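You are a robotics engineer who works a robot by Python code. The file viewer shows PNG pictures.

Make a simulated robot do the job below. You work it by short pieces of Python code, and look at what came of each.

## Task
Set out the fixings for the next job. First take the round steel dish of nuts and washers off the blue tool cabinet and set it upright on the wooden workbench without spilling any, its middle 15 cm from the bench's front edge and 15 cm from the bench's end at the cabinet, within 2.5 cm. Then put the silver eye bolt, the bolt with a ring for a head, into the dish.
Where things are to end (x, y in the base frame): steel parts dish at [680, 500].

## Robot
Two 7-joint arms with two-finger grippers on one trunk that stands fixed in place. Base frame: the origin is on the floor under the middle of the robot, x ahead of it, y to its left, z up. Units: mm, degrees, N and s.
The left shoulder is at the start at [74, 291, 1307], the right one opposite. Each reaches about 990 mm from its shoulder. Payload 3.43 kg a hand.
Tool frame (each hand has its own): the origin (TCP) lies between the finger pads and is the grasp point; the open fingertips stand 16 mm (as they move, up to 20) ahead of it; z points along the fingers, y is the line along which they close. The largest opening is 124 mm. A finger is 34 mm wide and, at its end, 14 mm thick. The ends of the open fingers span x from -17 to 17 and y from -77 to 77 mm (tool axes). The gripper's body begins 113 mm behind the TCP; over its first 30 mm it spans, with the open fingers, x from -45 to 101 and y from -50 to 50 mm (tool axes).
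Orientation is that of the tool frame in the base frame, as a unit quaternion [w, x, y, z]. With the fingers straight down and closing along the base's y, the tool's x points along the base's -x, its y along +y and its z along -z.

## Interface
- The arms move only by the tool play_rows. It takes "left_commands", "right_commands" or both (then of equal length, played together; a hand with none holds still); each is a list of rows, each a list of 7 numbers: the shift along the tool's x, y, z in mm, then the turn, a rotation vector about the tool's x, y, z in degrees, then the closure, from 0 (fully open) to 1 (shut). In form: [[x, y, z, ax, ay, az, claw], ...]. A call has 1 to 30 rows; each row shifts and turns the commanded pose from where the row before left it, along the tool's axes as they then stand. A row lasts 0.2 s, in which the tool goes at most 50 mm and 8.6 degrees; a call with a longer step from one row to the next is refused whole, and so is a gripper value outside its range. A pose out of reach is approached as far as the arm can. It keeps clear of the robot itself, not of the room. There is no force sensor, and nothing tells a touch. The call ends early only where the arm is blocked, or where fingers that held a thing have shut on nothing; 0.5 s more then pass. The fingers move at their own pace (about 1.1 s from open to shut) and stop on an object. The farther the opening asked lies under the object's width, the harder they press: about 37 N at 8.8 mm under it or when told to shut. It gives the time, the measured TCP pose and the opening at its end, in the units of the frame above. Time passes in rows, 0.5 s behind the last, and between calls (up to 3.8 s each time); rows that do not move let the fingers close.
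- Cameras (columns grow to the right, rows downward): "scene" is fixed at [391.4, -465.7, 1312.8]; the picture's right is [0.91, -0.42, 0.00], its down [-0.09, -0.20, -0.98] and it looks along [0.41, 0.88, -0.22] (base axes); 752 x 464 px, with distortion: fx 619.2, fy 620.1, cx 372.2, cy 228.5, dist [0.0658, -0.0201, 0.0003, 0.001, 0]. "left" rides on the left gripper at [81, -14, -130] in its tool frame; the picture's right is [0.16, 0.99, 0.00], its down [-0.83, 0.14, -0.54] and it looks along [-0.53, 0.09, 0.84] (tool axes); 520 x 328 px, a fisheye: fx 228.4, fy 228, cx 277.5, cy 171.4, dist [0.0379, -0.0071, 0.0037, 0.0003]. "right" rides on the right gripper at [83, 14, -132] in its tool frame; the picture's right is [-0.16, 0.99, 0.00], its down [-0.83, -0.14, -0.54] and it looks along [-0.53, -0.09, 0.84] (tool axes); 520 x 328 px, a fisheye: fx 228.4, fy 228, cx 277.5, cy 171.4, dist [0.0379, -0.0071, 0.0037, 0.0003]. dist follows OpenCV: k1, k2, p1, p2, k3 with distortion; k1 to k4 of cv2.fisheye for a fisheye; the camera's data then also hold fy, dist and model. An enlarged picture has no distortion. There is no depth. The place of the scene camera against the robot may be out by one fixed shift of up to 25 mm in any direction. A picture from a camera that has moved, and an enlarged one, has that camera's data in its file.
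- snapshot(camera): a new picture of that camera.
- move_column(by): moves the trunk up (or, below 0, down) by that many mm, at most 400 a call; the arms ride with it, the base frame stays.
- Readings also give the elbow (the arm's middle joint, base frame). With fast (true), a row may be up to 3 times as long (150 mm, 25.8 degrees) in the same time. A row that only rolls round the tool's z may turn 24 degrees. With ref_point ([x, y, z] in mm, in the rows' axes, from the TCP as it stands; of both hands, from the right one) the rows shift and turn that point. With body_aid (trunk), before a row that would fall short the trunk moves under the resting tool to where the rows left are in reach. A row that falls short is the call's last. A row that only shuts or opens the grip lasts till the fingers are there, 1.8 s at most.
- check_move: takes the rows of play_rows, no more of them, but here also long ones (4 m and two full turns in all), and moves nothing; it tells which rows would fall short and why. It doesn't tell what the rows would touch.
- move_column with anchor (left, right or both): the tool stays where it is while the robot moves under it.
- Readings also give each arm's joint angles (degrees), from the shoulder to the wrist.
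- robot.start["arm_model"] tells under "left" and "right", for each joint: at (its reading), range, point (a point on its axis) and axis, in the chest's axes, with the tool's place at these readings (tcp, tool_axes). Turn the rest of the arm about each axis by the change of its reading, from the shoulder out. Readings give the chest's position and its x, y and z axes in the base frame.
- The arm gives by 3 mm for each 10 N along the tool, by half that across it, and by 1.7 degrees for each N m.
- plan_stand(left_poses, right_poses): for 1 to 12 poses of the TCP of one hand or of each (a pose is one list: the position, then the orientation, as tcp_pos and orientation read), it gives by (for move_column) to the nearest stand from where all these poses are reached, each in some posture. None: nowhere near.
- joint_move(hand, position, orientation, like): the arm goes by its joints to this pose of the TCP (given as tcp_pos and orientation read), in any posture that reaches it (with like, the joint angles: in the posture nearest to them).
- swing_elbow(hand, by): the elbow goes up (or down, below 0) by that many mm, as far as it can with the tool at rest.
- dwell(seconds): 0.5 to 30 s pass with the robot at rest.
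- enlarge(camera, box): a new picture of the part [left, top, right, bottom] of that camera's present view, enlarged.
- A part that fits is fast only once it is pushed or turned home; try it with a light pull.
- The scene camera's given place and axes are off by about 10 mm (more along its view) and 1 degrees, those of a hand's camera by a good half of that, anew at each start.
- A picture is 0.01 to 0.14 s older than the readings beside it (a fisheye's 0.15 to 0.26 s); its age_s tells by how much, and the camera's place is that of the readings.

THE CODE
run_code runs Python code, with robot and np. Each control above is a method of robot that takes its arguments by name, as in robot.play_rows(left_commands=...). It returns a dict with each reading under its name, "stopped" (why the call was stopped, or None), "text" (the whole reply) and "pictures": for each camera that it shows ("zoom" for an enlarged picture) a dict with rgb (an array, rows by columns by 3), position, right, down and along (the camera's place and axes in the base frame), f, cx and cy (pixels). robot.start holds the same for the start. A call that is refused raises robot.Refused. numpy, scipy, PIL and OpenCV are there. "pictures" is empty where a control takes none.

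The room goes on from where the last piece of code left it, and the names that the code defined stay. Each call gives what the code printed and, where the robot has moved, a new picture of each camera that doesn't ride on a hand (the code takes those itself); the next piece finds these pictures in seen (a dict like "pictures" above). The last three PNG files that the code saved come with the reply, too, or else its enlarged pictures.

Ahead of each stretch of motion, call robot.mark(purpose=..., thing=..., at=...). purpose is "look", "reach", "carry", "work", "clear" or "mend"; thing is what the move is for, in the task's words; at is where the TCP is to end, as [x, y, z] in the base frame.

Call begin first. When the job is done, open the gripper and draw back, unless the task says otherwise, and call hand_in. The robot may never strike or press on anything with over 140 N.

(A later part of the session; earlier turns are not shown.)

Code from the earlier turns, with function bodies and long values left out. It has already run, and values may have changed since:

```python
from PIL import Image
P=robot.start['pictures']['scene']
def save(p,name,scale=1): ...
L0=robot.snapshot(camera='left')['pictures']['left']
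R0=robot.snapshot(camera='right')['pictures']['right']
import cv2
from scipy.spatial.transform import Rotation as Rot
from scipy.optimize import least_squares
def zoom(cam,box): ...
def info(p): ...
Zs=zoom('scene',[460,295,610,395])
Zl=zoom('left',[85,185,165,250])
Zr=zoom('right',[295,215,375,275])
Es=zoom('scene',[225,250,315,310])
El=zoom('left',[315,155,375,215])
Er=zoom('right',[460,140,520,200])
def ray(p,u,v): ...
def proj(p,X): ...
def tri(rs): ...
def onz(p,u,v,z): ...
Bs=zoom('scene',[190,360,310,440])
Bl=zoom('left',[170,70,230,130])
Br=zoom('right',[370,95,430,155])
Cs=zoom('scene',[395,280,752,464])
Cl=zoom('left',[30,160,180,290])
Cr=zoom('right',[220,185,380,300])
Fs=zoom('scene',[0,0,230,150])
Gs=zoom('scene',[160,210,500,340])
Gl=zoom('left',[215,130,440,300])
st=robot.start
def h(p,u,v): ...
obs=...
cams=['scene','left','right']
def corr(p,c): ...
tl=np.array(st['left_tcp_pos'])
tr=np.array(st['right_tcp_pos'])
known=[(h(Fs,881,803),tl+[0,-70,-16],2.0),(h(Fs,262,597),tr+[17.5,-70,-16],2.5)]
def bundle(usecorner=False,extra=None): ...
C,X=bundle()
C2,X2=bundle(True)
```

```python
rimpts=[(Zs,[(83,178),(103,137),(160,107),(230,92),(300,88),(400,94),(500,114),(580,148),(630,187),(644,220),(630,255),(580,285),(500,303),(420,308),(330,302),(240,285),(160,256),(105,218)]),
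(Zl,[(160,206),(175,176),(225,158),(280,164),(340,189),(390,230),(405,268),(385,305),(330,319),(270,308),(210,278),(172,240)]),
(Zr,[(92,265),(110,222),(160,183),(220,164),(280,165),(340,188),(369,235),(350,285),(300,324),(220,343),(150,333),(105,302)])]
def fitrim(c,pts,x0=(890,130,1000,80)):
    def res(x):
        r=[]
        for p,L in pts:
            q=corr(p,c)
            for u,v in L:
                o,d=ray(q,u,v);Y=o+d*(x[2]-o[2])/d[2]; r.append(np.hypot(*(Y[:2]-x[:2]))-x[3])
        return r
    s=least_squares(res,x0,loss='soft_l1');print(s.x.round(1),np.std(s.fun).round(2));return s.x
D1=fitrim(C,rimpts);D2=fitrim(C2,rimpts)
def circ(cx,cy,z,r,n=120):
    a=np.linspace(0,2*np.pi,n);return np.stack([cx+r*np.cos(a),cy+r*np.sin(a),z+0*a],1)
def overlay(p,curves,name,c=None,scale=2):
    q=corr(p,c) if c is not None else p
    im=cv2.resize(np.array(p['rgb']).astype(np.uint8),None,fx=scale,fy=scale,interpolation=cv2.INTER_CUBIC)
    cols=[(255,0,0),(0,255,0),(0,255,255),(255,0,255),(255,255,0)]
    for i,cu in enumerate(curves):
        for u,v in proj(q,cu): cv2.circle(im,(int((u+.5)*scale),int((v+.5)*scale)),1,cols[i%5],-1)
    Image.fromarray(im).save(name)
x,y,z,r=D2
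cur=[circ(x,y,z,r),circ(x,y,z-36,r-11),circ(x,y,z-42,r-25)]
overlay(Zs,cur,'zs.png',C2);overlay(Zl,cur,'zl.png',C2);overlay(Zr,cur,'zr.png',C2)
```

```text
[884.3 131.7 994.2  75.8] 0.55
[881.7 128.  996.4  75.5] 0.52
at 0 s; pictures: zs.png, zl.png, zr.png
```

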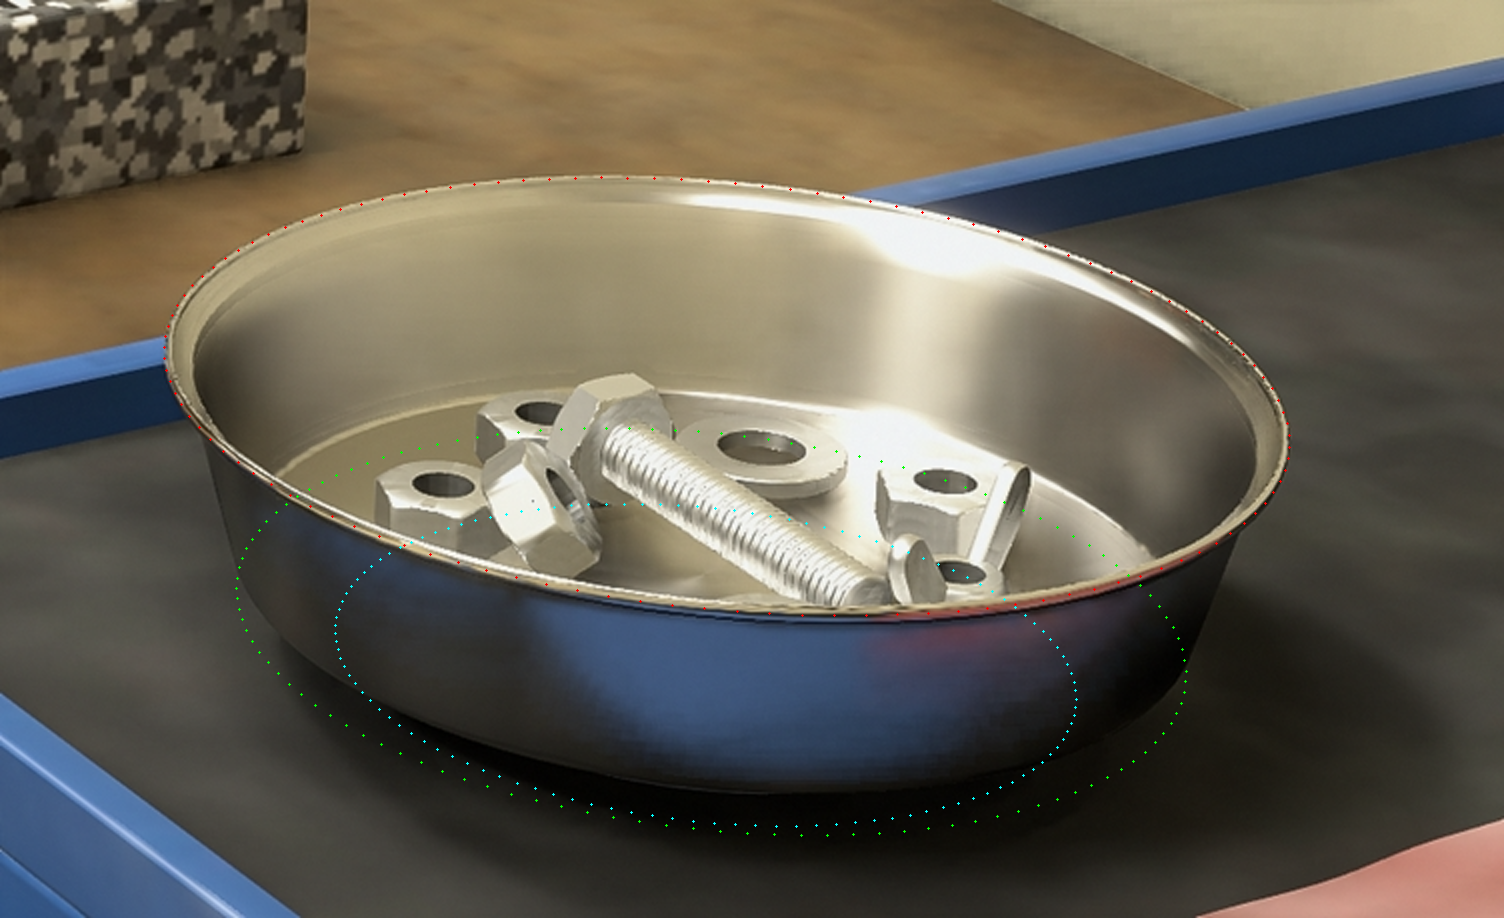

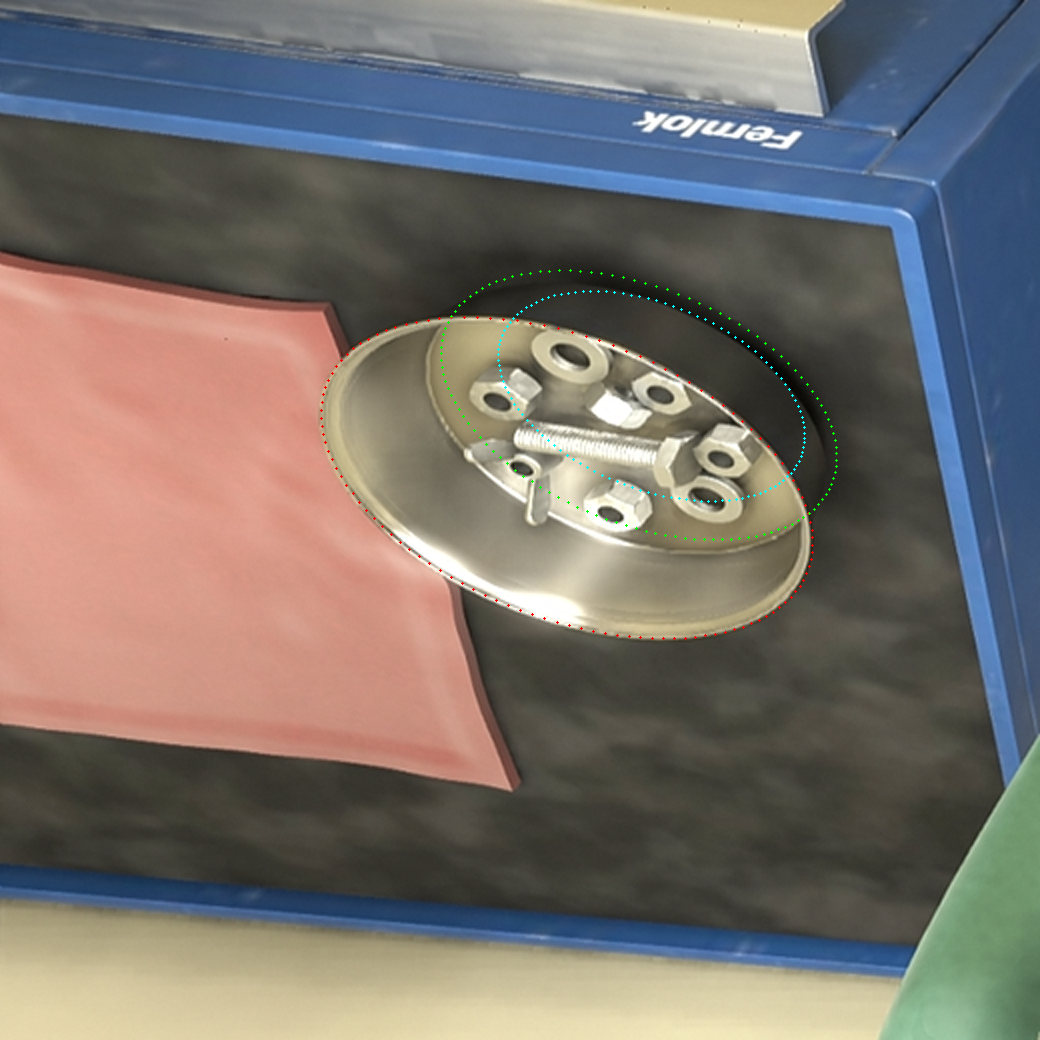

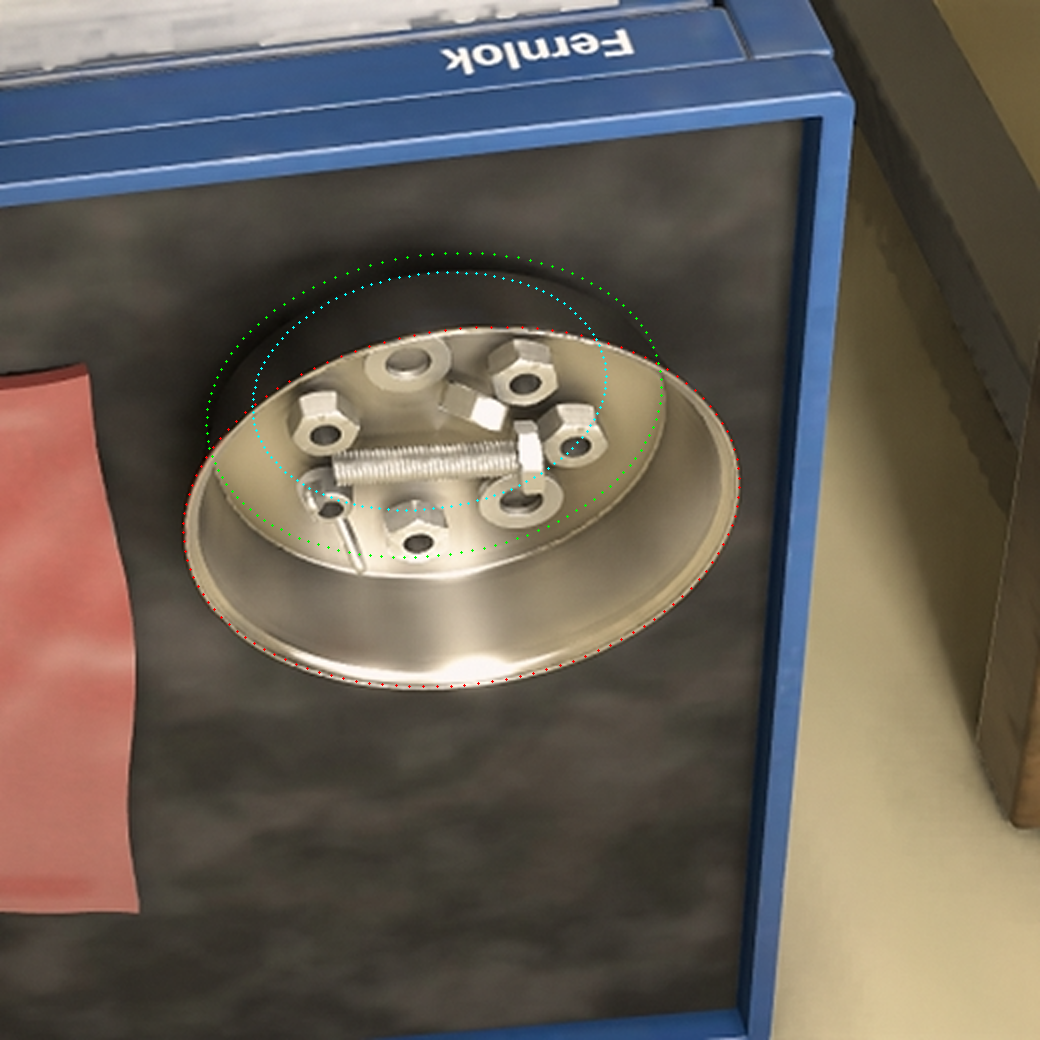

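```python
def q2R(q): return Rot.from_quat([q[1],q[2],q[3],q[0]])
def R2q(R):
    x,y,z,w=R.as_quat(); return [float(w),float(x),float(y),float(z)]
def toolR(yaw,lean=0,side=0):
    # tool y points along heading yaw (deg); fingers lean toward +tool y heading by lean
    a=np.radians(yaw);l=np.radians(lean)
    hdg=np.array([np.cos(a),np.sin(a),0])
    z=hdg*np.sin(l)+np.array([0,0,-1])*np.cos(l); y=hdg*np.cos(l)+np.array([0,0,1])*np.sin(l)
    return Rot.from_matrix(np.stack([np.cross(y,z),y,z],1))*Rot.from_euler('y',side,degrees=True)
def rows_from(p0,Ra,poses):
    rows=[];p=np.array(p0,float);R=Ra
    for pp,RR,g in poses:
        d=R.inv().apply(np.array(pp)-p); w=np.degrees((R.inv()*RR).as_rotvec())
        rows.append([float(v) for v in (*d,*w,g)]);p=np.array(pp,float);R=RR
    return rows
def ease(n,a=0.25,b=None):
    b=a if b is None else b
    t=(np.arange(n)+.5)/n
    v=np.minimum(1,np.minimum(t/a if a else 1,(1-t)/b if b else 1))*np.ones(n); s=np.cumsum(v); return s/s[-1]
def bez(ctrl,s):
    ctrl=np.array(ctrl,float)
    from math import comb
    t=np.linspace(0,1,400);n=len(ctrl)-1
    B=sum(comb(n,i)*((1-t)**(n-i)*t**i)[:,None]*ctrl[i] for i in range(n+1))
    L=np.r_[0,np.cumsum(np.linalg.norm(np.diff(B,axis=0),axis=1))]
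    if L[-1]<1e-6: return np.repeat(B[:1],len(s),0)
    return np.stack([np.interp(s*L[-1],L,B[:,k]) for k in range(3)],1)
def path(ctrl,Ra,Rb,g0,g1,n,a=0.25,b=None):
    s=ease(n,a,b);pts=bez(ctrl,s);w=(Ra.inv()*Rb).as_rotvec()
    return [(pts[i],Ra*Rot.from_rotvec(w*s[i]),g0+(g1-g0)*s[i]) for i in range(n)]
def stats(rows):
    r=np.array(rows);print(len(r),'rows; max step',np.linalg.norm(r[:,:3],axis=1).max().round(1),np.linalg.norm(r[:,3:6],axis=1).max().round(1))
cp=np.array(st['left_tcp_pos']);cR=q2R(st['left_orientation'])
Rg=toolR(0,18)
G=np.array([812,129,990.]);PG=G-Rg.apply([0,0,65])
PL=np.array([610,500,930.]);Rb=toolR(-29.3,0);EB=np.array([712,766,914.])
print(robot.plan_stand(left_poses=[list(PG)+R2q(Rg),list(G)+R2q(Rg),list(G+[0,0,60])+R2q(Rg),list(PL)+R2q(Rg),list(EB)+R2q(Rb),[680,500,960]+R2q(Rb)])['text'])
ps=path([cp,[640,330,1240],PG-Rg.apply([0,0,90]),PG],cR,Rg,0,0.75,18)
rows=rows_from(cp,cR,ps);stats(rows)
more=[(G,Rg,.75),(G+[0,0,50],Rg,.75),(PL+[0,0,80],Rg,.75),(PL,Rg,.75),(PL+[0,0,80],Rg,.75),(EB+[0,0,80],Rb,.75),(EB,Rb,.75),(EB+[0,0,80],Rb,.75),([680,500,960],Rb,.75)]
print(robot.check_move(left_commands=rows_from(cp,cR,ps+more))['text'])
```

```text
by: None
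18 rows; max step 43.2 6.8
left hand would fall short: row 9, 10, 11, 12, 13, 14, 15, 16, 17, 18, 19, 20, 21, 24, 25, 26, 27 (row 9: joint 2, 5 at its end (1 is at the shoulder); short by 44.0 mm and 7.0 degrees; another posture of the arm reaches the last pose; with body_aid the robot looks for a place from which the rows are in reach)
at 0 s; pictures: scene
```

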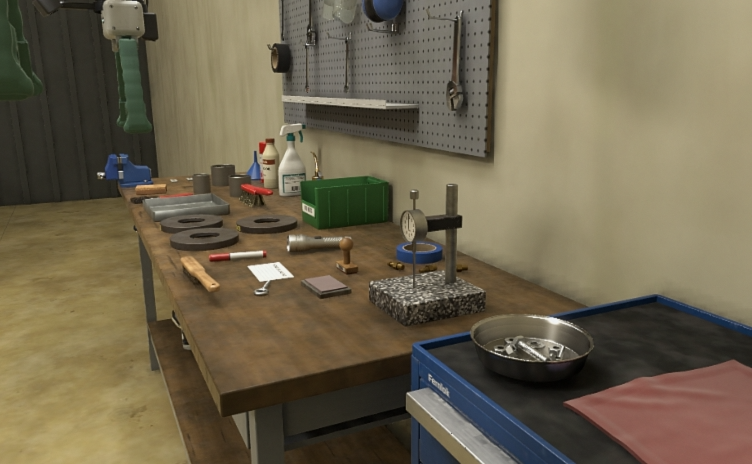

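```python
AM=st['arm_model']
def fk(hand,q,chest=None,full=False):
    m=AM[hand];R=np.eye(3);t=np.zeros(3);pts=[];axs=[]
    for i in range(7):
        a=np.array(m['axis'][i]);a=a/np.linalg.norm(a);p=np.array(m['point'][i])
        pts.append(R@p+t);axs.append(R@a)
        Ri=cv2.Rodrigues(a*np.radians(q[i]-m['at'][i]))[0]
        t=R@(p-Ri@p)+t;R=R@Ri
    T=R@np.array(m['tcp'])+t;RT=R@np.array(m['tool_axes']).T
    cp_,cA=chest if chest is not None else (np.array(st['chest position']),np.array(st['chest axes']).T)
    if full: return cA@T+cp_,cA@RT,np.array(pts)@cA.T+cp_,np.array(axs)@cA.T
    return cA@T+cp_,cA@RT
print(fk('left',st['left_joint angles'],full=True))
print(fk('left',[0]*7,(np.zeros(3),np.eye(3)),full=True))
for nm,p,R in [('PG',PG,Rg),('G',G,Rg),('PL',PL,Rg),('EB',EB,Rb),('drop',[680,500,960],Rb)]:
    print(nm,'L',robot.plan_stand(left_poses=[list(map(float,p))+R2q(R)])['text'],'| R',robot.plan_stand(right_poses=[list(map(float,p))+R2q(R)])['text'])
```

```text
(array([ 464.49553802,  536.74007082, 1265.79105935]), array([[-9.99981818e-01, -1.30964375e-03, -1.71619893e-03],
       [-1.27514813e-03,  9.99999410e-01, -1.97064443e-04],
       [ 1.71624820e-03, -1.63278855e-04, -9.99982515e-01]]), array([[  73.80356   ,  216.906     , 1305.758     ],
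       [  73.7736    ,  291.806     , 1305.758     ],
       [  94.52992563,  372.30258534, 1385.82676816],
       [ 174.18277238,  552.41581807, 1572.39123119],
       [ 442.88469107,  486.16374188, 1569.09185452],
       [ 464.95069801,  536.81487478, 1510.82250522],
       [ 464.86857877,  536.82054669, 1455.81450662]]), array([[ 4.00000000e-04, -1.00000000e+00,  0.00000000e+00],
       [ 9.67934541e-01,  3.35039447e-04, -2.51259594e-01],
       [-1.79843628e-01, -6.97270635e-01, -6.93914588e-01],
       [ 1.57626815e-01,  6.75798736e-01, -7.20008973e-01],
       [-2.91893707e-01, -6.64651607e-01, -6.87805874e-01],
       [-9.16197219e-01,  4.00793755e-01,  1.51643877e-03],
       [ 1.71625098e-03,  1.97070420e-04,  1.00001285e+00]]))
(array([  20.01572266,  290.9795391 , -984.99463608]), array([[-9.99969739e-01,  6.33278447e-05,  1.36923658e-04],
       [ 5.51687798e-05,  1.00000017e+00, -3.89398473e-05],
       [-1.37075822e-04, -5.20827630e-05, -9.99969659e-01]]), array([[  20.        ,  216.1       ,    0.        ],
       [  20.        ,  291.        ,    0.        ],
       [  20.01499225,  290.9701261 , -115.41619853],
       [  52.18729527,  290.99909431, -384.77397562],
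       [  20.07358551,  291.02645968, -659.6667709 ],
       [  20.04919918,  291.02740572, -739.96626906],
       [  20.03667878,  291.02990459, -794.97353982]]), array([[ 0.00000000e+00, -1.00000000e+00,  0.00000000e+00],
       [ 9.99999995e-01,  0.00000000e+00,  9.62788784e-05],
       [-9.03687097e-05,  1.39844629e-05,  9.99999996e-01],
       [-7.76370240e-05, -9.99999996e-01,  5.12193575e-05],
       [ 9.99999992e-01, -9.68647751e-05,  7.81425607e-05],
       [-7.03769003e-05, -9.99999997e-01,  4.40315950e-05],
       [-1.36927811e-04,  3.89410284e-05,  9.99999990e-01]]))
PG L by: -100.0 | R by: None
G L by: -200.0 | R by: None
PL L by: 0.0 | R by: None
EB L by: None | R by: None
drop L by: -200.0 | R by: None
at 0 s; pictures: scene
```

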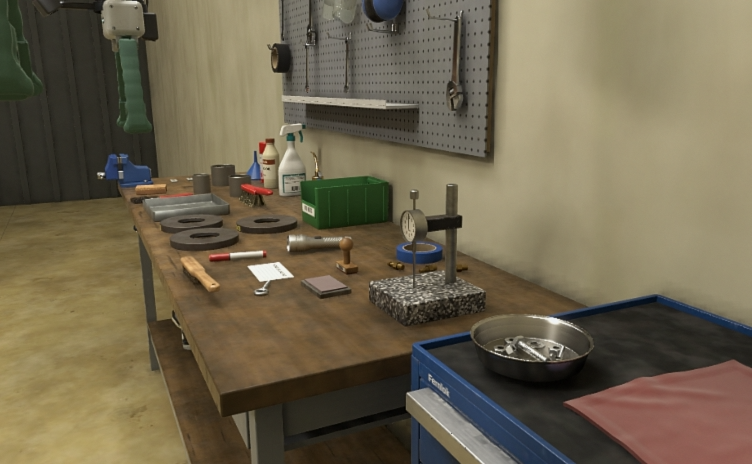

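```python
def stand(poses): 
    return robot.plan_stand(left_poses=[list(map(float,p))+R2q(R) for p,R in poses])['by']
Rf=toolR(0,90)
for z in (1400,1300,1200,1100,1000,900):
    print(z,[(x,stand([([x,291,z],Rf)])) for x in (980,1010,1030,1045,1060,1080,1110,1150)])
for side in (0,10,20,30):
  for lean in (0,10):
    R=toolR(-29.3,lean,side);print(side,lean,R.apply([0,0,1]).round(2),stand([(EB,R)]))
for side in (10,15,20,25,30):
    R=toolR(-53,0,side);print('ring',side,R.apply([0,0,1]).round(2),stand([([692,730,914],R)]))
```

```text
1400 [(980, 0.0), (1010, 0.0), (1030, None), (1045, None), (1060, None), (1080, None), (1110, None), (1150, None)]
1300 [(980, -100.0), (1010, -100.0), (1030, -100.0), (1045, None), (1060, None), (1080, None), (1110, None), (1150, None)]
1200 [(980, -200.0), (1010, -200.0), (1030, -200.0), (1045, -200.0), (1060, -300.0), (1080, None), (1110, None), (1150, None)]
1100 [(980, -300.0), (1010, -300.0), (1030, -300.0), (1045, -400.0), (1060, -400.0), (1080, -400.0), (1110, None), (1150, None)]
1000 [(980, -300.0), (1010, -400.0), (1030, -400.0), (1045, -400.0), (1060, -400.0), (1080, -400.0), (1110, -400.0), (1150, None)]
900 [(980, -400.0), (1010, -400.0), (1030, -400.0), (1045, -400.0), (1060, -400.0), (1080, -400.0), (1110, -400.0), (1150, None)]
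0 0 [ 0.  0. -1.] None
0 10 [ 0.15 -0.08 -0.98] None
10 0 [ 0.08  0.15 -0.98] None
10 10 [ 0.23  0.07 -0.97] -300.0
20 0 [ 0.17  0.3  -0.94] -300.0
20 10 [ 0.31  0.22 -0.93] -300.0
30 0 [ 0.24  0.44 -0.87] -300.0
30 10 [ 0.38  0.36 -0.85] -300.0
ring 10 [ 0.14  0.1  -0.98] -300.0
ring 15 [ 0.21  0.16 -0.97] -300.0
ring 20 [ 0.27  0.21 -0.94] -300.0
ring 25 [ 0.34  0.25 -0.91] -300.0
ring 30 [ 0.4   0.3  -0.87] -300.0
at 0 s; pictures: scene
```

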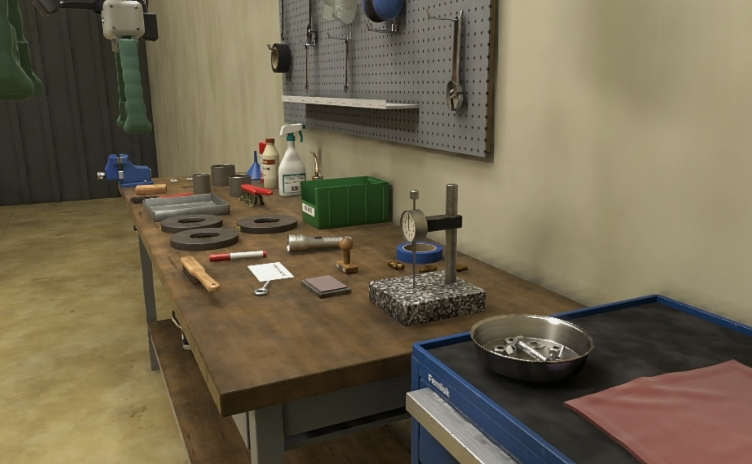

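```python
lim=np.array(AM['left']['range'])
def ik(p,R,q0,chest=None,w=0.02,qref=None,m=1.0):
    Rm=R.as_matrix();q=np.clip(np.array(q0,float),lim[:,0]+m+1e-3,lim[:,1]-m-1e-3);qref=q.copy() if qref is None else np.array(qref,float)
    def res(q):
        T,RT=fk('left',q,chest)
        return np.r_[T-p,300*Rot.from_matrix(RT@Rm.T).as_rotvec(),w*(q-qref)]
    def jac(q):
        T,RT,pts,axs=fk('left',q,chest,True)
        J=np.r_[np.cross(axs,T-pts).T,300*axs.T]*np.pi/180
        return np.r_[J,w*np.eye(7)]
    s=least_squares(res,q,jac,bounds=(lim[:,0]+m,lim[:,1]-m),max_nfev=80)
    return s.x,np.linalg.norm(s.fun[:6])
def margin(q): return np.minimum(q-lim[:,0],lim[:,1]-q).min()
rng=np.random.default_rng(0)
def sols(p,R,chest=None,n=40):
    out=[]
    for k in range(n):
        q,e=ik(np.array(p,float),R,rng.uniform(lim[:,0],lim[:,1]),chest,w=0.005)
        if e<1: out.append(q)
    out.sort(key=lambda q:q[2])
    return out
np.set_printoptions(suppress=True,linewidth=160)
def chest_at(dx,dz,dp):
    return (np.array(st['chest position'])+[dx,0,dz],Rot.from_euler('y',dp,degrees=True).as_matrix()@np.array(st['chest axes']).T)
for nm,p,R,ch in [('PG0',PG,Rg,None),('G0',G,Rg,None),('PL0',PL,Rg,None),('PG+150',PG+[-20,0,150],Rg,None)]:
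    print(nm)
    for q in sols(p,R,ch,24): print('  ',q.round(0),fk('left',q,ch,True)[2][3].round(0),margin(q).round(0))
print(robot.check_move(left_commands=rows_from(cp,cR,[(PG,Rg,0)]))['text'])
print(robot.check_move(left_commands=rows_from(cp,cR,[(G,Rg,0)]))['text'])
print(robot.check_move(left_commands=rows_from(cp,cR,[(EB,Rb,0)]))['text'])
print(robot.check_move(left_commands=rows_from(cp,cR,[(EB,toolR(-29.3,0,20),0)]))['text'])
```

```text
PG0
   [ 139.   -3. -142.   57.  -45.   30.   70.] [ 438.  255. 1430.] 5.0
   [ 134.    0. -128.   52.  -58.   22.   58.] [ 446.  268. 1404.] 19.0
   [118.   2. -78.  35. -83. -18.  31.] [ 459.  272. 1325.] 1.0
   [118.   2. -78.  35. -83. -18.  31.] [ 459.  272. 1325.] 1.0
   [118.   2. -78.  35. -83. -18.  31.] [ 459.  272. 1325.] 1.0
   [  84.   -9.  -14.   63.    9. -104.  -82.] [ 410.  222. 1129.] 11.0
   [  84.  -10.  -11.   64.   -2. -104.  -73.] [ 409.  220. 1128.] 11.0
   [ 98.  -8.   3.  38. -80. -97.  -5.] [ 445.  237. 1213.] 4.0
G0
   [ 124.   -3. -124.   37.  -60.   18.   49.] [ 456.  243. 1337.] 20.0
   [ 120.   -3. -111.   31.  -67.    9.   39.] [ 456.  239. 1320.] 17.0
   [ 119.   -4. -106.   28.  -69.    5.   35.] [ 456.  237. 1314.] 15.0
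   [118.  -4. -98.  25. -72.  -1.  30.] [ 455.  233. 1308.] 12.0
   [112.  -4. -63.  19. -74. -32.  12.] [ 456.  239. 1287.] 10.0
PL0
   [ 143.   55. -146.   98.  -41.   -1.   40.] [ 297.  595. 1389.] 1.0
   [ 132.   61. -125.   97.  -53.   -5.   34.] [ 281.  615. 1343.] 22.0
   [114.  64. -99.  95. -64. -11.  29.] [ 269.  625. 1293.] 20.0
   [108.  64. -90.  94. -67. -13.  27.] [ 266.  625. 1278.] 17.0
   [ 88.  62. -59.  92. -78. -21.  22.] [ 261.  619. 1221.] 6.0
   [ 81.  60. -48.  91. -83. -24.  20.] [ 261.  612. 1197.] 1.0
   [ 81.  60. -48.  91. -83. -24.  20.] [ 261.  612. 1197.] 1.0
   [ 81.  60. -48.  91. -83. -24.  20.] [ 261.  612. 1197.] 1.0
   [-27. 146.   1. 100. -11.   5.  56.] [ 351.  507. 1468.] 1.0
   [-27. 146.   1. 100. -11.   5.  56.] [ 351.  507. 1468.] 1.0
   [-28. 142.   6. 100. -17.   4.  53.] [ 339.  528. 1457.] 5.0
   [-35. 127.  31.  98. -39.  -0.  41.] [ 301.  590. 1397.] 20.0
   [  55.    3.   31.  100.   -8. -111. -114.] [280. 329. 981.] 4.0
   [-37. 125.  35.  98. -42.  -1.  40.] [ 296.  597. 1387.] 22.0
   [110. -14.  91.  91.  83. -24. 104.] [ 452.  231. 1259.] 1.0
   [119. -12. 106.  93.  72. -16.  99.] [ 456.  240. 1314.] 11.0
   [127.  -9. 117.  95.  62. -10.  95.] [ 455.  258. 1360.] 14.0
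   [143.   5. 146.  99.  33.   2.  80.] [ 426.  347. 1454.] 1.0
   [143.   5. 146.  99.  33.   2.  80.] [ 426.  347. 1454.] 1.0
PG+150
   [ 147.   -1. -125.   49.  -70.   31.   52.] [ 416.  260. 1482.] 14.0
   [ 143.   -0. -114.   44.  -79.   23.   44.] [ 425.  260. 1463.] 5.0
   [ 140.   -0. -107.   40.  -83.   17.   41.] [ 429.  259. 1453.] 1.0
   [ 140.   -0. -107.   40.  -83.   17.   41.] [ 429.  259. 1453.] 1.0
left hand would fall short: row 1 (row 1: joint 2, 5 at its end (1 is at the shoulder); short by 256.0 mm and 41.0 degrees; another posture of the arm reaches the last pose; with body_aid the robot looks for a place from which the rows are in reach)
left hand would fall short: row 1 (row 1: joint 2, 5 at its end (1 is at the shoulder); short by 268.0 mm and 40.0 degrees; another posture of the arm reaches the last pose; with body_aid the robot looks for a place from which the rows are in reach)
left hand would fall short: row 1 (row 1: joint 1 at its end (1 is at the shoulder); short by 83.0 mm and 20.0 degrees; no clear posture reaches the last pose from here; with body_aid the robot looks for a place from which the rows are in reach)
left hand would fall short: row 1 (row 1: joint 2 at its end (1 is at the shoulder); short by 21.0 mm and 5.0 degrees; another posture of the arm reaches the last pose; with body_aid the robot looks for a place from which the rows are in reach)
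at 0 s; pictures: scene
```

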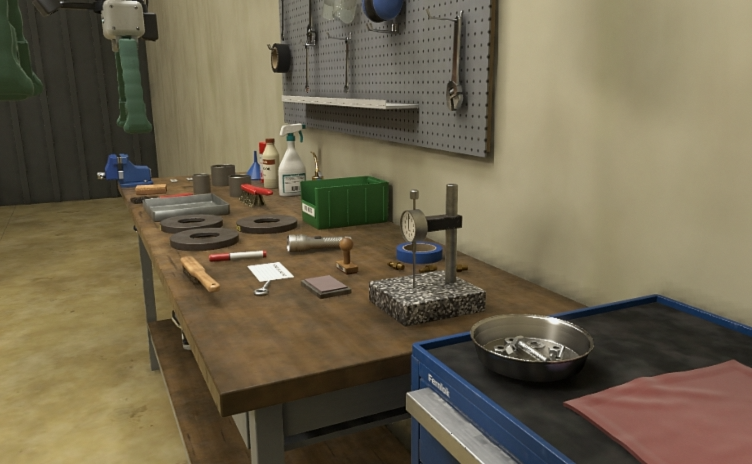

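```python
q_start=np.array(st['left_joint angles'])
for dx,dz,dp in ((25,-150,6),(35,-200,5),(35,-200,12),(48,-250,10)):
    ch=chest_at(dx,dz,dp);print('chest',dx,dz,dp)
    q=np.array([140,0,-125,55,-62,25,55.])
    for nm,p,R in [('PG',PG,Rg),('G',G,Rg),('lift',G+[0,0,50],Rg),('mid',(G+PL)/2+[0,0,70],Rg),('PL',PL,Rg),('PL+',PL+[0,0,70],Rg),('EB+',EB+[-10,-10,70],toolR(-29.3,4,10)),('EB',EB,toolR(-29.3,4,10)),('drop',[680,500,960],toolR(-29.3,4,10))]:
        q,e=ik(np.array(p,float),R,q,ch,qref=[130,20,-125,60,-45,20,50]);print('  ',nm,q.round(0),round(e,1),margin(q).round(0),fk('left',q,ch,True)[2][3].round(0))
        if nm=='PG': qPG=q
    qs,e=ik(cp+[0,0,dz],cR,q_start,ch);print('  start',qs.round(0),e)
    print(np.array([np.r_[fk('left',qs+(qPG-qs)*t,ch)[0],fk('left',qs+(qPG-qs)*t,ch)[1][:,2]*100,fk('left',qs+(qPG-qs)*t,ch,True)[2][3]] for t in np.linspace(0,1,9)]).round(0))
```

```text
chest 25 -150 6
   PG [ 154.   -0. -127.   52.  -68.   33.   55.] 0.0 16.0 [ 436.  264. 1339.]
   G [ 148.   -1. -128.   50.  -64.   30.   55.] 0.0 19.0 [ 454.  259. 1300.]
   lift [ 152.   -4. -132.   45.  -65.   37.   54.] 0.0 15.0 [ 442.  242. 1322.]
   mid [ 161.   32. -124.   88.  -67.   18.   55.] 0.0 9.0 [ 376.  471. 1354.]
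   PL [ 161.   63. -128.  104.  -69.    4.   39.] 0.0 9.0 [ 262.  624. 1261.]
   PL+ [ 168.   61. -127.  102.  -76.   10.   38.] 0.0 2.0 [ 257.  617. 1290.]
   EB+ [ 143.   37. -146.   19.  -74.   42.  -43.] 25.5 1.0 [ 404.  512. 1237.]
   EB [ 134.   38. -146.   18.  -65.   44.  -37.] 24.7 1.0 [ 412.  513. 1193.]
   drop [ 163.   37. -146.   81.  -63.   25.    8.] 0.0 1.0 [ 357.  510. 1339.]
  start [ 23. 135.  17. 101. -83.  44. 115.] 0.001701673483930947
[[ 465.  536. 1117.   -0.   -0. -100.  175.  559. 1422.]
 [ 441.  614. 1066.   16.  -26.  -95.  109.  632. 1335.]
 [ 453.  618.  973.   25.  -50.  -83.  101.  672. 1223.]
 [ 508.  548.  887.   24.  -69.  -69.  155.  673. 1125.]
 [ 578.  428.  843.   13.  -79.  -60.  252.  636. 1072.]
 [ 637.  298.  842.   -3.  -77.  -63.  357.  568. 1081.]
 [ 683.  198.  870.  -10.  -62.  -78.  437.  477. 1146.]
 [ 733.  145.  930.    1.  -34.  -94.  465.  372. 1243.]
 [ 792.  129. 1052.   31.   -0.  -95.  436.  264. 1339.]]
chest 35 -200 5
   PG [ 158.   -2. -129.   50.  -70.   39.   53.] 0.0 12.0 [ 430.  253. 1314.]
   G [ 152.   -2. -129.   50.  -66.   34.   54.] 0.0 18.0 [ 451.  256. 1279.]
   lift [ 156.   -5. -136.   44.  -65.   44.   53.] 0.0 11.0 [ 436.  233. 1299.]
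   mid [ 165.   31. -124.   87.  -71.   23.   53.] 0.0 5.0 [ 370.  466. 1328.]
   PL [ 166.   63. -126.  105.  -75.    8.   39.] 0.0 4.0 [ 261.  625. 1227.]
   PL+ [ 169.   61. -121.  100.  -83.   13.   36.] 4.3 1.0 [ 263.  615. 1249.]
   EB+ [ 147.   37. -146.   20.  -79.   40.  -47.] 30.2 1.0 [ 405.  512. 1216.]
   EB [ 139.   38. -146.   19.  -71.   42.  -42.] 26.1 1.0 [ 415.  516. 1174.]
   drop [ 167.   37. -146.   81.  -68.   28.    6.] 0.0 1.0 [ 351.  507. 1313.]
  start [ 24. 134.  16. 103. -83.  44. 115.] 0.0021113077953549423
[[ 465.  536. 1067.   -0.   -0. -100.  175.  562. 1372.]
 [ 445.  606. 1016.   16.  -28.  -95.  112.  635. 1281.]
 [ 464.  604.  928.   25.  -54.  -81.  110.  673. 1168.]
 [ 522.  530.  851.   23.  -73.  -65.  171.  671. 1072.]
 [ 593.  410.  817.   10.  -82.  -56.  272.  633. 1027.]
 [ 649.  283.  823.   -6.  -80.  -60.  377.  562. 1046.]
 [ 692.  188.  855.  -13.  -63.  -76.  451.  469. 1119.]
 [ 740.  142.  922.   -1.  -35.  -94.  470.  362. 1220.]
 [ 792.  129. 1052.   31.   -0.  -95.  430.  253. 1314.]]
chest 35 -200 12
   PG [ 164.   -2. -129.   49.  -70.   39.   52.] 0.0 6.0 [ 429.  250. 1311.]
   G [ 158.   -2. -128.   49.  -67.   34.   54.] 0.0 12.0 [ 450.  254. 1275.]
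   lift [ 163.   -6. -137.   43.  -65.   45.   53.] 0.0 7.0 [ 435.  230. 1295.]
   mid [ 169.   32. -118.   85.  -76.   20.   51.] 0.0 1.0 [ 376.  471. 1313.]
   PL [ 169.   64. -120.  104.  -78.    7.   38.] 0.0 1.0 [ 263.  626. 1214.]
   PL+ [ 169.   63. -113.   99.  -83.   10.   35.] 26.7 1.0 [ 267.  621. 1223.]
   EB+ [ 154.   37. -146.   20.  -79.   40.  -47.] 31.3 1.0 [ 404.  511. 1215.]
   EB [ 146.   38. -146.   19.  -71.   42.  -42.] 27.1 1.0 [ 413.  515. 1173.]
   drop [ 169.   40. -134.   78.  -77.   22.    1.] 0.0 1.0 [ 356.  522. 1286.]
  start [ 31. 135.  16. 103. -83.  44. 115.] 0.0027034173413793407
[[ 465.  536. 1067.   -0.   -0. -100.  175.  560. 1372.]
 [ 444.  608. 1016.   16.  -28.  -95.  111.  634. 1281.]
 [ 462.  608.  927.   25.  -54.  -80.  109.  672. 1167.]
 [ 520.  535.  848.   23.  -73.  -65.  169.  671. 1071.]
 [ 591.  414.  812.   10.  -82.  -56.  271.  632. 1024.]
 [ 648.  286.  818.   -6.  -80.  -60.  376.  561. 1043.]
 [ 692.  191.  851.  -13.  -64.  -76.  450.  467. 1116.]
 [ 741.  143.  919.   -1.  -35.  -94.  469.  360. 1216.]
 [ 792.  129. 1052.   31.   -0.  -95.  429.  250. 1311.]]
chest 48 -250 10
   PG [ 168.   -5. -135.   47.  -70.   48.   51.] 0.0 2.0 [ 422.  237. 1287.]
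   G [ 161.   -3. -130.   48.  -69.   39.   52.] 0.0 9.0 [ 447.  248. 1254.]
   lift [ 166.   -8. -142.   43.  -64.   53.   54.] 0.0 4.0 [ 429.  221. 1273.]
   mid [ 169.   32. -113.   82.  -83.   22.   48.] 3.0 1.0 [ 382.  469. 1275.]
   PL [ 169.   65. -116.  103.  -83.    9.   37.] 14.4 1.0 [ 270.  627. 1171.]
   PL+ [ 169.   64. -111.   99.  -83.   11.   35.] 60.4 1.0 [ 273.  624. 1177.]
   EB+ [ 159.   38. -146.   23.  -83.   37.  -49.] 37.0 1.0 [ 399.  516. 1197.]
   EB [ 150.   38. -146.   20.  -77.   40.  -47.] 29.3 1.0 [ 417.  517. 1154.]
   drop [ 169.   40. -131.   75.  -83.   24.   -3.] 12.2 1.0 [ 365.  518. 1248.]
  start [ 31. 134.  15. 105. -83.  44. 116.] 0.0031803227512151714
[[ 465.  536. 1017.   -0.   -0. -100.  175.  564. 1322.]
 [ 450.  598.  965.   16.  -32.  -94.  116.  637. 1226.]
 [ 474.  588.  880.   24.  -59.  -77.  122.  674. 1110.]
 [ 537.  509.  812.   20.  -78.  -59.  191.  670. 1018.]
 [ 607.  388.  786.    6.  -86.  -50.  297.  627.  981.]
 [ 659.  265.  798.  -11.  -82.  -56.  401.  553. 1010.]
 [ 700.  178.  835.  -17.  -65.  -74.  467.  456. 1092.]
 [ 747.  139.  909.   -3.  -35.  -93.  474.  347. 1196.]
 [ 792.  129. 1052.   31.   -0.  -95.  422.  237. 1287.]]
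at 0 s; pictures: none, as the robot has not moved
```

```python
def jpath(qa,qb,ch=None,n=21,show=False):
    F=[fk('left',qa+(qb-qa)*t,ch,True) for t in np.linspace(0,1,n)]
    T=np.array([f[0] for f in F]);a,b=T[0],T[-1];u=(b-a)/np.linalg.norm(b-a)
    s=np.clip((T-a)@u,0,np.linalg.norm(b-a));dev=np.linalg.norm(T-a-s[:,None]*u,axis=1).max()
    if show: print(np.array([np.r_[f[0],f[1][:,2]*100,f[2][3]] for f in F[::2]]).round(0))
    return round(dev),round(min(a[2],b[2])-T[:,2].min()),round(np.linalg.norm(np.diff(T,axis=0),axis=1).sum())
flip=Rot.from_euler('z',180,degrees=True)
for nm,p in [('PG',PG),('PG+40',PG+[-13,0,40]),('mid',np.array([720,250,1130.]))]:
  for fl in (0,1):
    R=Rg*flip if fl else Rg
    print(nm,fl)
    last=None
    for q in sols(p,R,None,40):
        if last is not None and np.abs(q-last).max()<6: continue
        last=q;print('  ',q.round(0),margin(q).round(0),jpath(q_start,q))
Tl=zoom('left',[170,115,230,195]);Tl2=zoom('left',[340,145,400,220]);save(Tl,'zl.png',2);save(Tl2,'zr.png',2)
```

```text
PG 0
   [ 137.   -1. -136.   55.  -51.   27.   65.] 11.0 (292, 172, 1060)
   [ 132.    1. -121.   50.  -64.   17.   53.] 20.0 (299, 171, 1056)
   [ 128.    2. -111.   46.  -70.   10.   47.] 14.0 (306, 171, 1060)
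   [ 125.    2. -100.   42.  -76.    1.   40.] 8.0 (312, 170, 1067)
   [118.   2. -78.  35. -83. -18.  31.] 1.0 (324, 166, 1088)
   [  93.  -12.  -26.   45.   71. -103. -134.] 11.0 (454, 70, 1362)
   [  86.   -9.  -22.   60.   35. -104. -102.] 11.0 (419, 66, 1199)
   [  85.   -9.  -17.   63.   18. -104.  -89.] 11.0 (406, 71, 1163)
   [  84.  -10.  -10.   64.   -4. -104.  -72.] 11.0 (392, 80, 1138)
   [  84.  -10.   -8.   63.  -11. -104.  -66.] 11.0 (389, 83, 1134)
   [  84.  -11.   -6.   62.  -19. -104.  -60.] 11.0 (385, 87, 1132)
   [  86.  -11.   -1.   60.  -33. -104.  -49.] 11.0 (381, 95, 1135)
PG 1
   [ 140.   -4. -146.   59.  -40.   31. -106.] 1.0 (290, 174, 1073)
   [ 132.    1. -123.   50.  -62.   19. -126.] 22.0 (298, 171, 1056)
   [ 128.    2. -110.   45.  -71.    9. -134.] 13.0 (306, 171, 1060)
   [ 122.    2.  -92.   39.  -79.   -6. -143.] 5.0 (316, 169, 1074)
   [ 119.    2.  -81.   36.  -82.  -16. -148.] 2.0 (322, 167, 1085)
   [  89.  -10.  -25.   55.   51. -104.   65.] 11.0 (433, 65, 1254)
   [  87.   -9.  -24.   58.   42. -104.   72.] 11.0 (425, 65, 1220)
   [  85.   -9.  -19.   62.   23. -104.   87.] 11.0 (409, 69, 1172)
   [ 98. -17. -17.  35.  83. -93.  31.] 1.0 (472, 73, 1491)
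   [  84.   -9.  -16.   63.   14. -104.   95.] 11.0 (403, 72, 1156)
   [  84.  -10.   -7.   63.  -15. -104.  117.] 11.0 (387, 85, 1133)
   [  86.  -11.   -1.   60.  -34. -104.  132.] 11.0 (380, 96, 1136)
PG+40 0
   [ 139.    2. -127.   57.  -61.   23.   60.] 20.0 (279, 172, 1019)
   [ 136.    3. -118.   54.  -67.   17.   54.] 17.0 (283, 173, 1019)
   [ 131.    4. -107.   50.  -75.    9.   47.] 9.0 (291, 174, 1025)
   [126.   4. -90.  44. -83.  -6.  40.] 1.0 (300, 175, 1040)
   [  94.   -7.  -35.   55.   64. -114. -124.] 1.0 (430, 73, 1274)
   [  85.  -11.   -6.   67.  -13. -110.  -66.] 5.0 (381, 92, 1113)
   [  86.  -12.   -2.   66.  -23. -110.  -58.] 5.0 (377, 99, 1113)
PG+40 1
   [ 146.   -3. -146.   63.  -40.   33. -104.] 1.0 (272, 174, 1040)
   [ 138.    2. -124.   56.  -63.   21. -122.] 21.0 (280, 173, 1019)
   [ 128.    4.  -96.   46.  -80.   -0. -138.] 4.0 (297, 175, 1034)
   [  94.   -7.  -35.   55.   64. -114.   57.] 1.0 (430, 73, 1273)
   [  92.   -7.  -32.   58.   58. -113.   62.] 2.0 (424, 71, 1244)
   [  88.   -7.  -24.   64.   34. -111.   80.] 4.0 (407, 72, 1170)
   [  87.   -8.  -21.   66.   26. -110.   86.] 5.0 (401, 75, 1153)
   [  86.  -12.   -5.   67.  -17. -110.  118.] 5.0 (379, 95, 1112)
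   [  88.  -14.    5.   63.  -42. -111.  136.] 4.0 (372, 110, 1121)
mid 0
   [ 150.   21. -129.   83.  -59.   18.   61.] 18.0 (227, 138, 845)
   [ 137.   26. -103.   78.  -79.    5.   52.] 5.0 (234, 134, 826)
   [134.  27. -97.  76. -83.   1.  50.] 1.0 (236, 134, 827)
mid 1
   [ 152.   20. -134.   84.  -54.   21. -116.] 13.0 (226, 139, 855)
   [ 144.   25. -116.   80.  -70.   12. -124.] 14.0 (229, 136, 830)
   [ 139.   26. -106.   78.  -77.    6. -128.] 7.0 (233, 134, 826)
   [ 134.   27.  -97.   76.  -83.    1. -130.] 1.0 (236, 134, 827)
at 0 s; pictures: zl.png, zr.png
```

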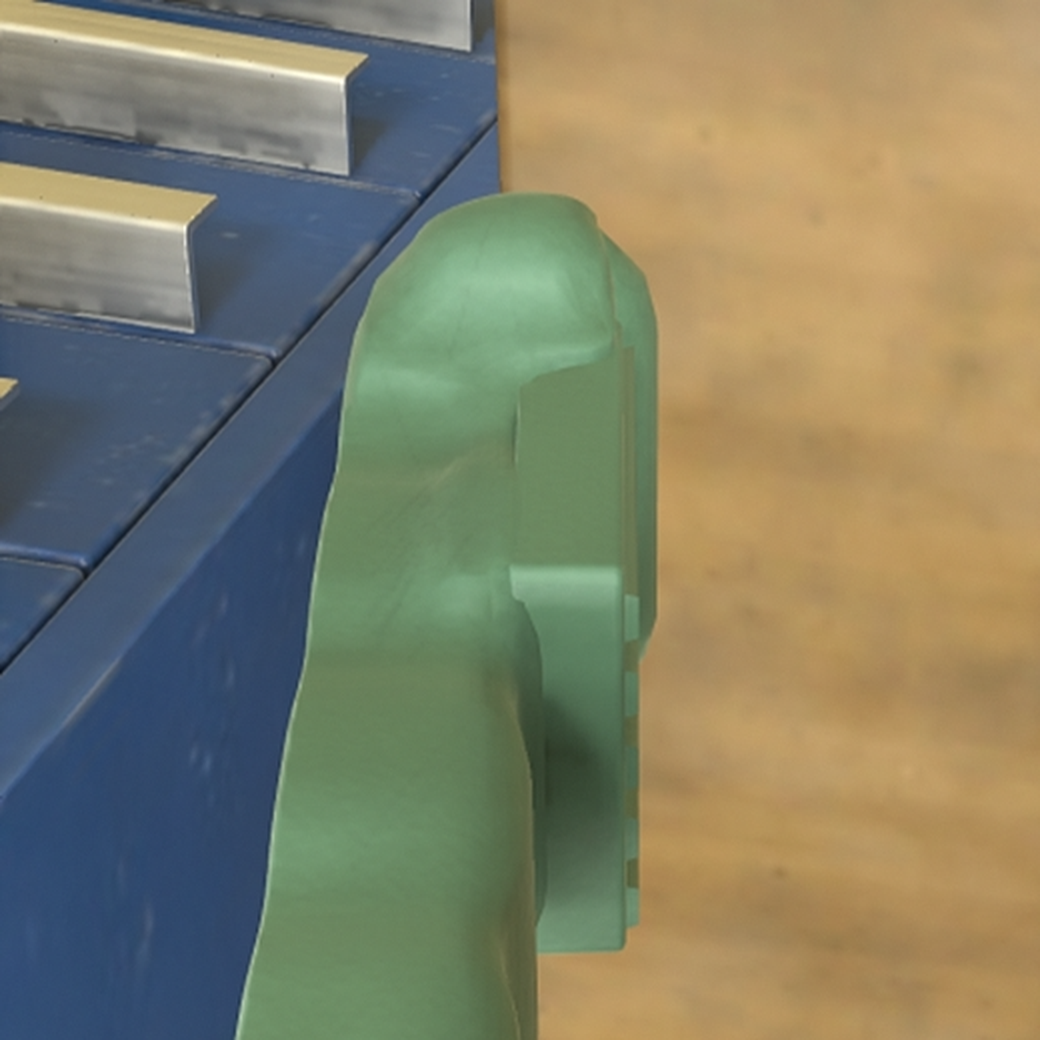

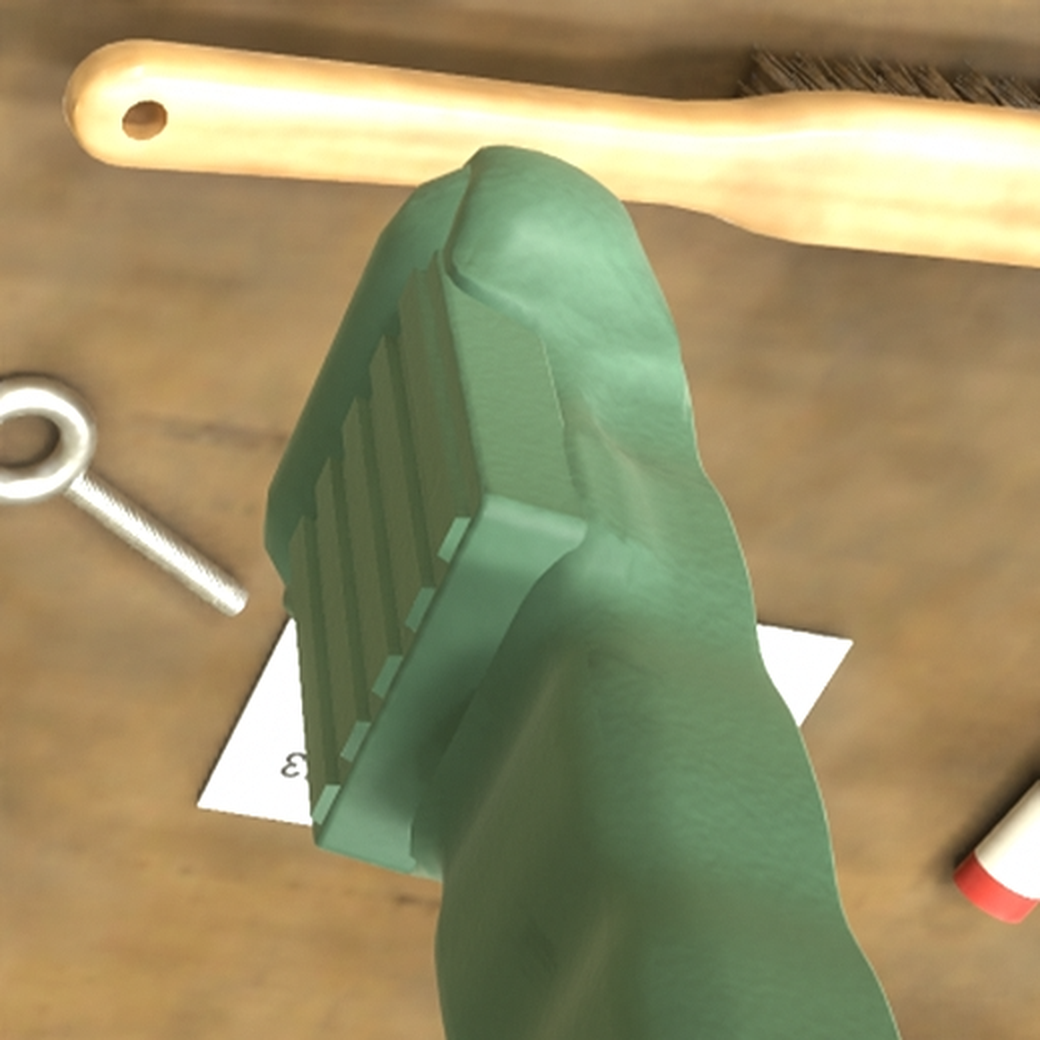

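```python
def intool(p,u,v,xplane,tp,tR):
    o,d=ray(p,u,v);o=tR.inv().apply(o-tp);d=tR.inv().apply(d);return (o+d*(xplane-o[0])/d[0]).round(1)
for p,pts in ((Tl,[(622,568,10),(622,350,10),(624,948,-10),(597,215,15),(512,568,10)]),(Tl2,[(484,497,10),(441,262,10),(315,845,-10),(290,535,-10),(470,165,15)])):
    print([intool(p,u/2,v/2,xp,cp,cR) for u,v,xp in pts])
def leanR(yaw,lean,hd):
    a=np.radians(hd);return Rot.from_rotvec(np.radians(lean)*np.array([np.sin(a),-np.cos(a),0]))*toolR(yaw)
print(leanR(-29.3,20,36).apply([0,0,1]))
fam={'U':[130,35,-140,30,-55,35,-20],'D':[95,35,0,40,0,-90,-120],'S':[-50,140,0,30,0,50,0]}
for dx,dz,dp in ((0,0,0),(15,-100,4),(35,-200,8),(60,-300,12)):
    ch=chest_at(dx,dz,dp)
    for f,q0 in fam.items():
        for lean in range(0,40,2):
            R=leanR(-29.3,lean,45);p=np.array([705,753,899.])-R.apply([0,0,14])
            q,e=ik(p,R,q0,ch,w=0.002,m=4)
            if e<0.5: print(dz,f,lean,q.round(0));break
```

```text
[array([ 10. , -47.9, -12.8]), array([ 10. , -54.1,  10.4]), array([-10. , -46.8, -17.3]), array([ 15. , -57.2,  16.8]), array([ 10. , -52.8, -14.3])]
[array([ 10. ,  57.7, -13.6]), array([10. , 64.6, 11.3]), array([-10. ,  55. , -17.9]), array([-10. ,  63. ,  11.4]), array([15. , 65.4, 14.2])]
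[ 0.27670011  0.2010344  -0.93969262]
0 U 18 [ 111.   35. -143.   16.  -45.   37.  -21.]
0 D 14 [  89.   35.   10.   22.  -14.  -75. -140.]
0 S 18 [-59. 143.  12.  35. -22.  38.   5.]
-100 U 16 [ 131.   40. -143.   26.  -58.   34.  -29.]
-100 D 8 [ 102.   37.   10.   23.  -14.  -90. -143.]
-100 S 8 [-53. 143. -13.  19.  21.  67.  43.]
-200 U 16 [ 147.   41. -143.   29.  -70.   33.  -38.]
-200 D 4 [ 118.   38.    6.   19.  -11. -100. -147.]
-200 S 4 [-38. 143. -13.  19.  11.  80.  33.]
-300 U 20 [ 166.   45. -141.   40.  -78.   22.  -39.]
-300 D 2 [ 138.   38.   -6.   10.   -0. -105. -158.]
-300 S 2 [-31. 143. -13.   9.   2.  95.  23.]
at 0 s; pictures: none, as the robot has not moved
```

```python
Rg=toolR(0,27);zg=Rg.apply([0,0,1])
G=np.array([808,128,988.]);PL=np.array([606,500,929.])
for fl in (0,1):
    q=np.array([84,-10,-10,64,0,-100,-72+180*fl]);F=flip if fl else Rot.identity()
    Re=leanR(-29.3,11,45);E=np.array([708,758,899.])-Re.apply([0,0,14]);c1=chest_at(15,-100,4)
    for nm,p,R,ch in [('PG130',G-130*zg,Rg,None),('PG50',G-50*zg,Rg,None),('G',G,Rg,None),('lift',G+[0,0,45],Rg,None),('mid',(G+PL)/2+[0,0,70],Rg,None),('PL+',PL+[0,0,40],Rg,None),('PL',PL,Rg,None),('PL+',PL-60*zg,Rg,None),('EB++',E+[-20,-20,140],Re,None),('EB+',E+[-8,-8,40],Re,c1),('EB',E,Re,c1),('drop',[680,500,950],leanR(-29.3,30,20),c1)]:
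        q,e=ik(np.array(p,float),R,q,ch,qref=np.r_[q[:4],0,q[5:]]);print('  ',nm,q.round(0),round(e,1),margin(q).round(0),fk('left',q,ch,True)[2][3].round(0))
        if nm=='PG130':
            qq=q.copy()
    print(jpath(q_start,qq,show=True))
    Rs=[Rot.from_matrix(fk('left',q_start+(qq-q_start)*t)[1]) for t in np.linspace(0,1,21)]
    print('turn',sum(np.degrees((a.inv()*b).magnitude()) for a,b in zip(Rs,Rs[1:])))
```

```text
PG130 [  77.   -8.  -15.   85.   -2. -110.  -71.] 0.0 5.0 [ 388.  231. 1090.]
   PG50 [ 75.  -7. -16.  76.  -1. -98. -72.] 0.0 16.0 [ 381.  237. 1079.]
   G [ 76.  -7. -16.  67.  -0. -90. -72.] 0.0 16.0 [ 382.  237. 1079.]
   lift [ 79.  -7. -15.  69.  -0. -95. -73.] 0.0 16.0 [ 393.  233. 1097.]
   mid [  63.   -0.    4.  100.   -4. -109.  -91.] 0.0 6.0 [ 327.  291. 1014.]
   PL+ [  55.   -0.   34.  109.   -2. -109. -122.] 0.0 6.0 [278. 308. 979.]
   PL [  52.   -2.   35.  106.   -1. -104. -124.] 0.0 11.0 [261. 299. 968.]
   PL+ [  53.   -0.   35.  114.   -0. -114. -124.] 0.0 1.0 [271. 308. 974.]
   EB++ [  90.   33.   16.   43.  -10. -101. -146.] 0.0 14.0 [ 371.  511. 1193.]
   EB+ [  95.   34.   14.   41.   -5. -100. -151.] 0.0 15.0 [ 385.  515. 1100.]
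   EB [  97.   35.   13.   32.   -2.  -92. -154.] 0.0 18.0 [ 387.  516. 1106.]
   drop [  64.   14.   11.  104.   10. -110. -144.] 0.0 5.0 [320. 394. 913.]
[[ 464.  537. 1266.   -0.   -0. -100.  174.  552. 1572.]
 [ 508.  610. 1238.   28.   -2.  -96.  133.  615. 1508.]
 [ 555.  666. 1206.   53.   -1.  -85.  108.  658. 1425.]
 [ 603.  704. 1172.   71.    5.  -70.  103.  676. 1332.]
 [ 651.  718. 1135.   81.   15.  -56.  120.  669. 1239.]
 [ 697.  704. 1096.   84.   25.  -48.  156.  638. 1157.]
 [ 741.  654. 1058.   81.   33.  -49.  207.  585. 1092.]
 [ 778.  566. 1032.   75.   34.  -56.  265.  512. 1052.]
 [ 800.  440. 1027.   68.   28.  -68.  320.  425. 1040.]
 [ 794.  289. 1051.   58.   16.  -80.  364.  329. 1054.]
 [ 749.  128. 1104.   45.   -0.  -89.  388.  231. 1090.]]
(344, 77, 998)
turn 146.0748265384463
   PG130 [132. -22. 116.  27.  76.  23. 171.] 77.0 1.0 [ 432.  175. 1388.]
   PG50 [123. -22. 111.  24.  67.  18. 171.] 57.4 1.0 [ 441.  176. 1336.]
   G [118. -22. 109.  23.  61.  16. 171.] 41.6 1.0 [ 442.  176. 1305.]
   lift [123. -22. 111.  24.  65.  17. 171.] 41.5 1.0 [ 441.  176. 1333.]
   mid [150. -22. 145.  98.  37.  -1. 107.] 0.0 1.0 [ 393.  165. 1482.]
   PL+ [149.   7. 145. 108.  34.  -9.  73.] 0.0 2.0 [ 407.  357. 1490.]
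   PL [144.   7. 146. 105.  35. -13.  74.] 0.0 1.0 [ 424.  358. 1454.]
   PL+ [154.   9. 146. 113.  32.  -9.  68.] 0.0 1.0 [ 390.  371. 1513.]
   EB++ [135.  31. 146.  35.  39.  54.  59.] 0.1 1.0 [ 386.  507. 1380.]
   EB+ [135.  34. 146.  26.  46.  56.  65.] 1.4 1.0 [ 392.  524. 1256.]
   EB [130.  35. 146.  24.  46.  52.  67.] 10.1 1.0 [ 394.  526. 1228.]
   drop [159.  -3. 146. 103.  24.  -1.  54.] 0.0 1.0 [ 405.  289. 1425.]
[[ 464.  537. 1266.   -0.   -0. -100.  174.  552. 1572.]
 [ 556.  520. 1402.   56.  -34.  -75.  111.  617. 1510.]
 [ 544.  566. 1603.   85.  -52.  -12.   80.  660. 1422.]
 [ 415.  695. 1753.   70.  -42.   58.   88.  677. 1326.]
 [ 241.  879. 1747.   22.   -5.   97.  136.  667. 1241.]
 [ 142. 1047. 1565.  -27.   42.   87.  214.  630. 1184.]
 [ 202. 1115. 1290.  -50.   79.   36.  304.  569. 1166.]
 [ 409. 1028. 1055.  -36.   89.  -26.  386.  486. 1189.]
 [ 656.  788.  956.   -4.   70.  -71.  443.  387. 1244.]
 [ 811.  456. 1001.   23.   34.  -91.  460.  281. 1318.]
 [ 801.  126. 1113.   28.   -0.  -96.  432.  175. 1388.]]
(674, 157, 2856)
turn 380.4505532139188
at 0 s; pictures: none, as the robot has not moved
```

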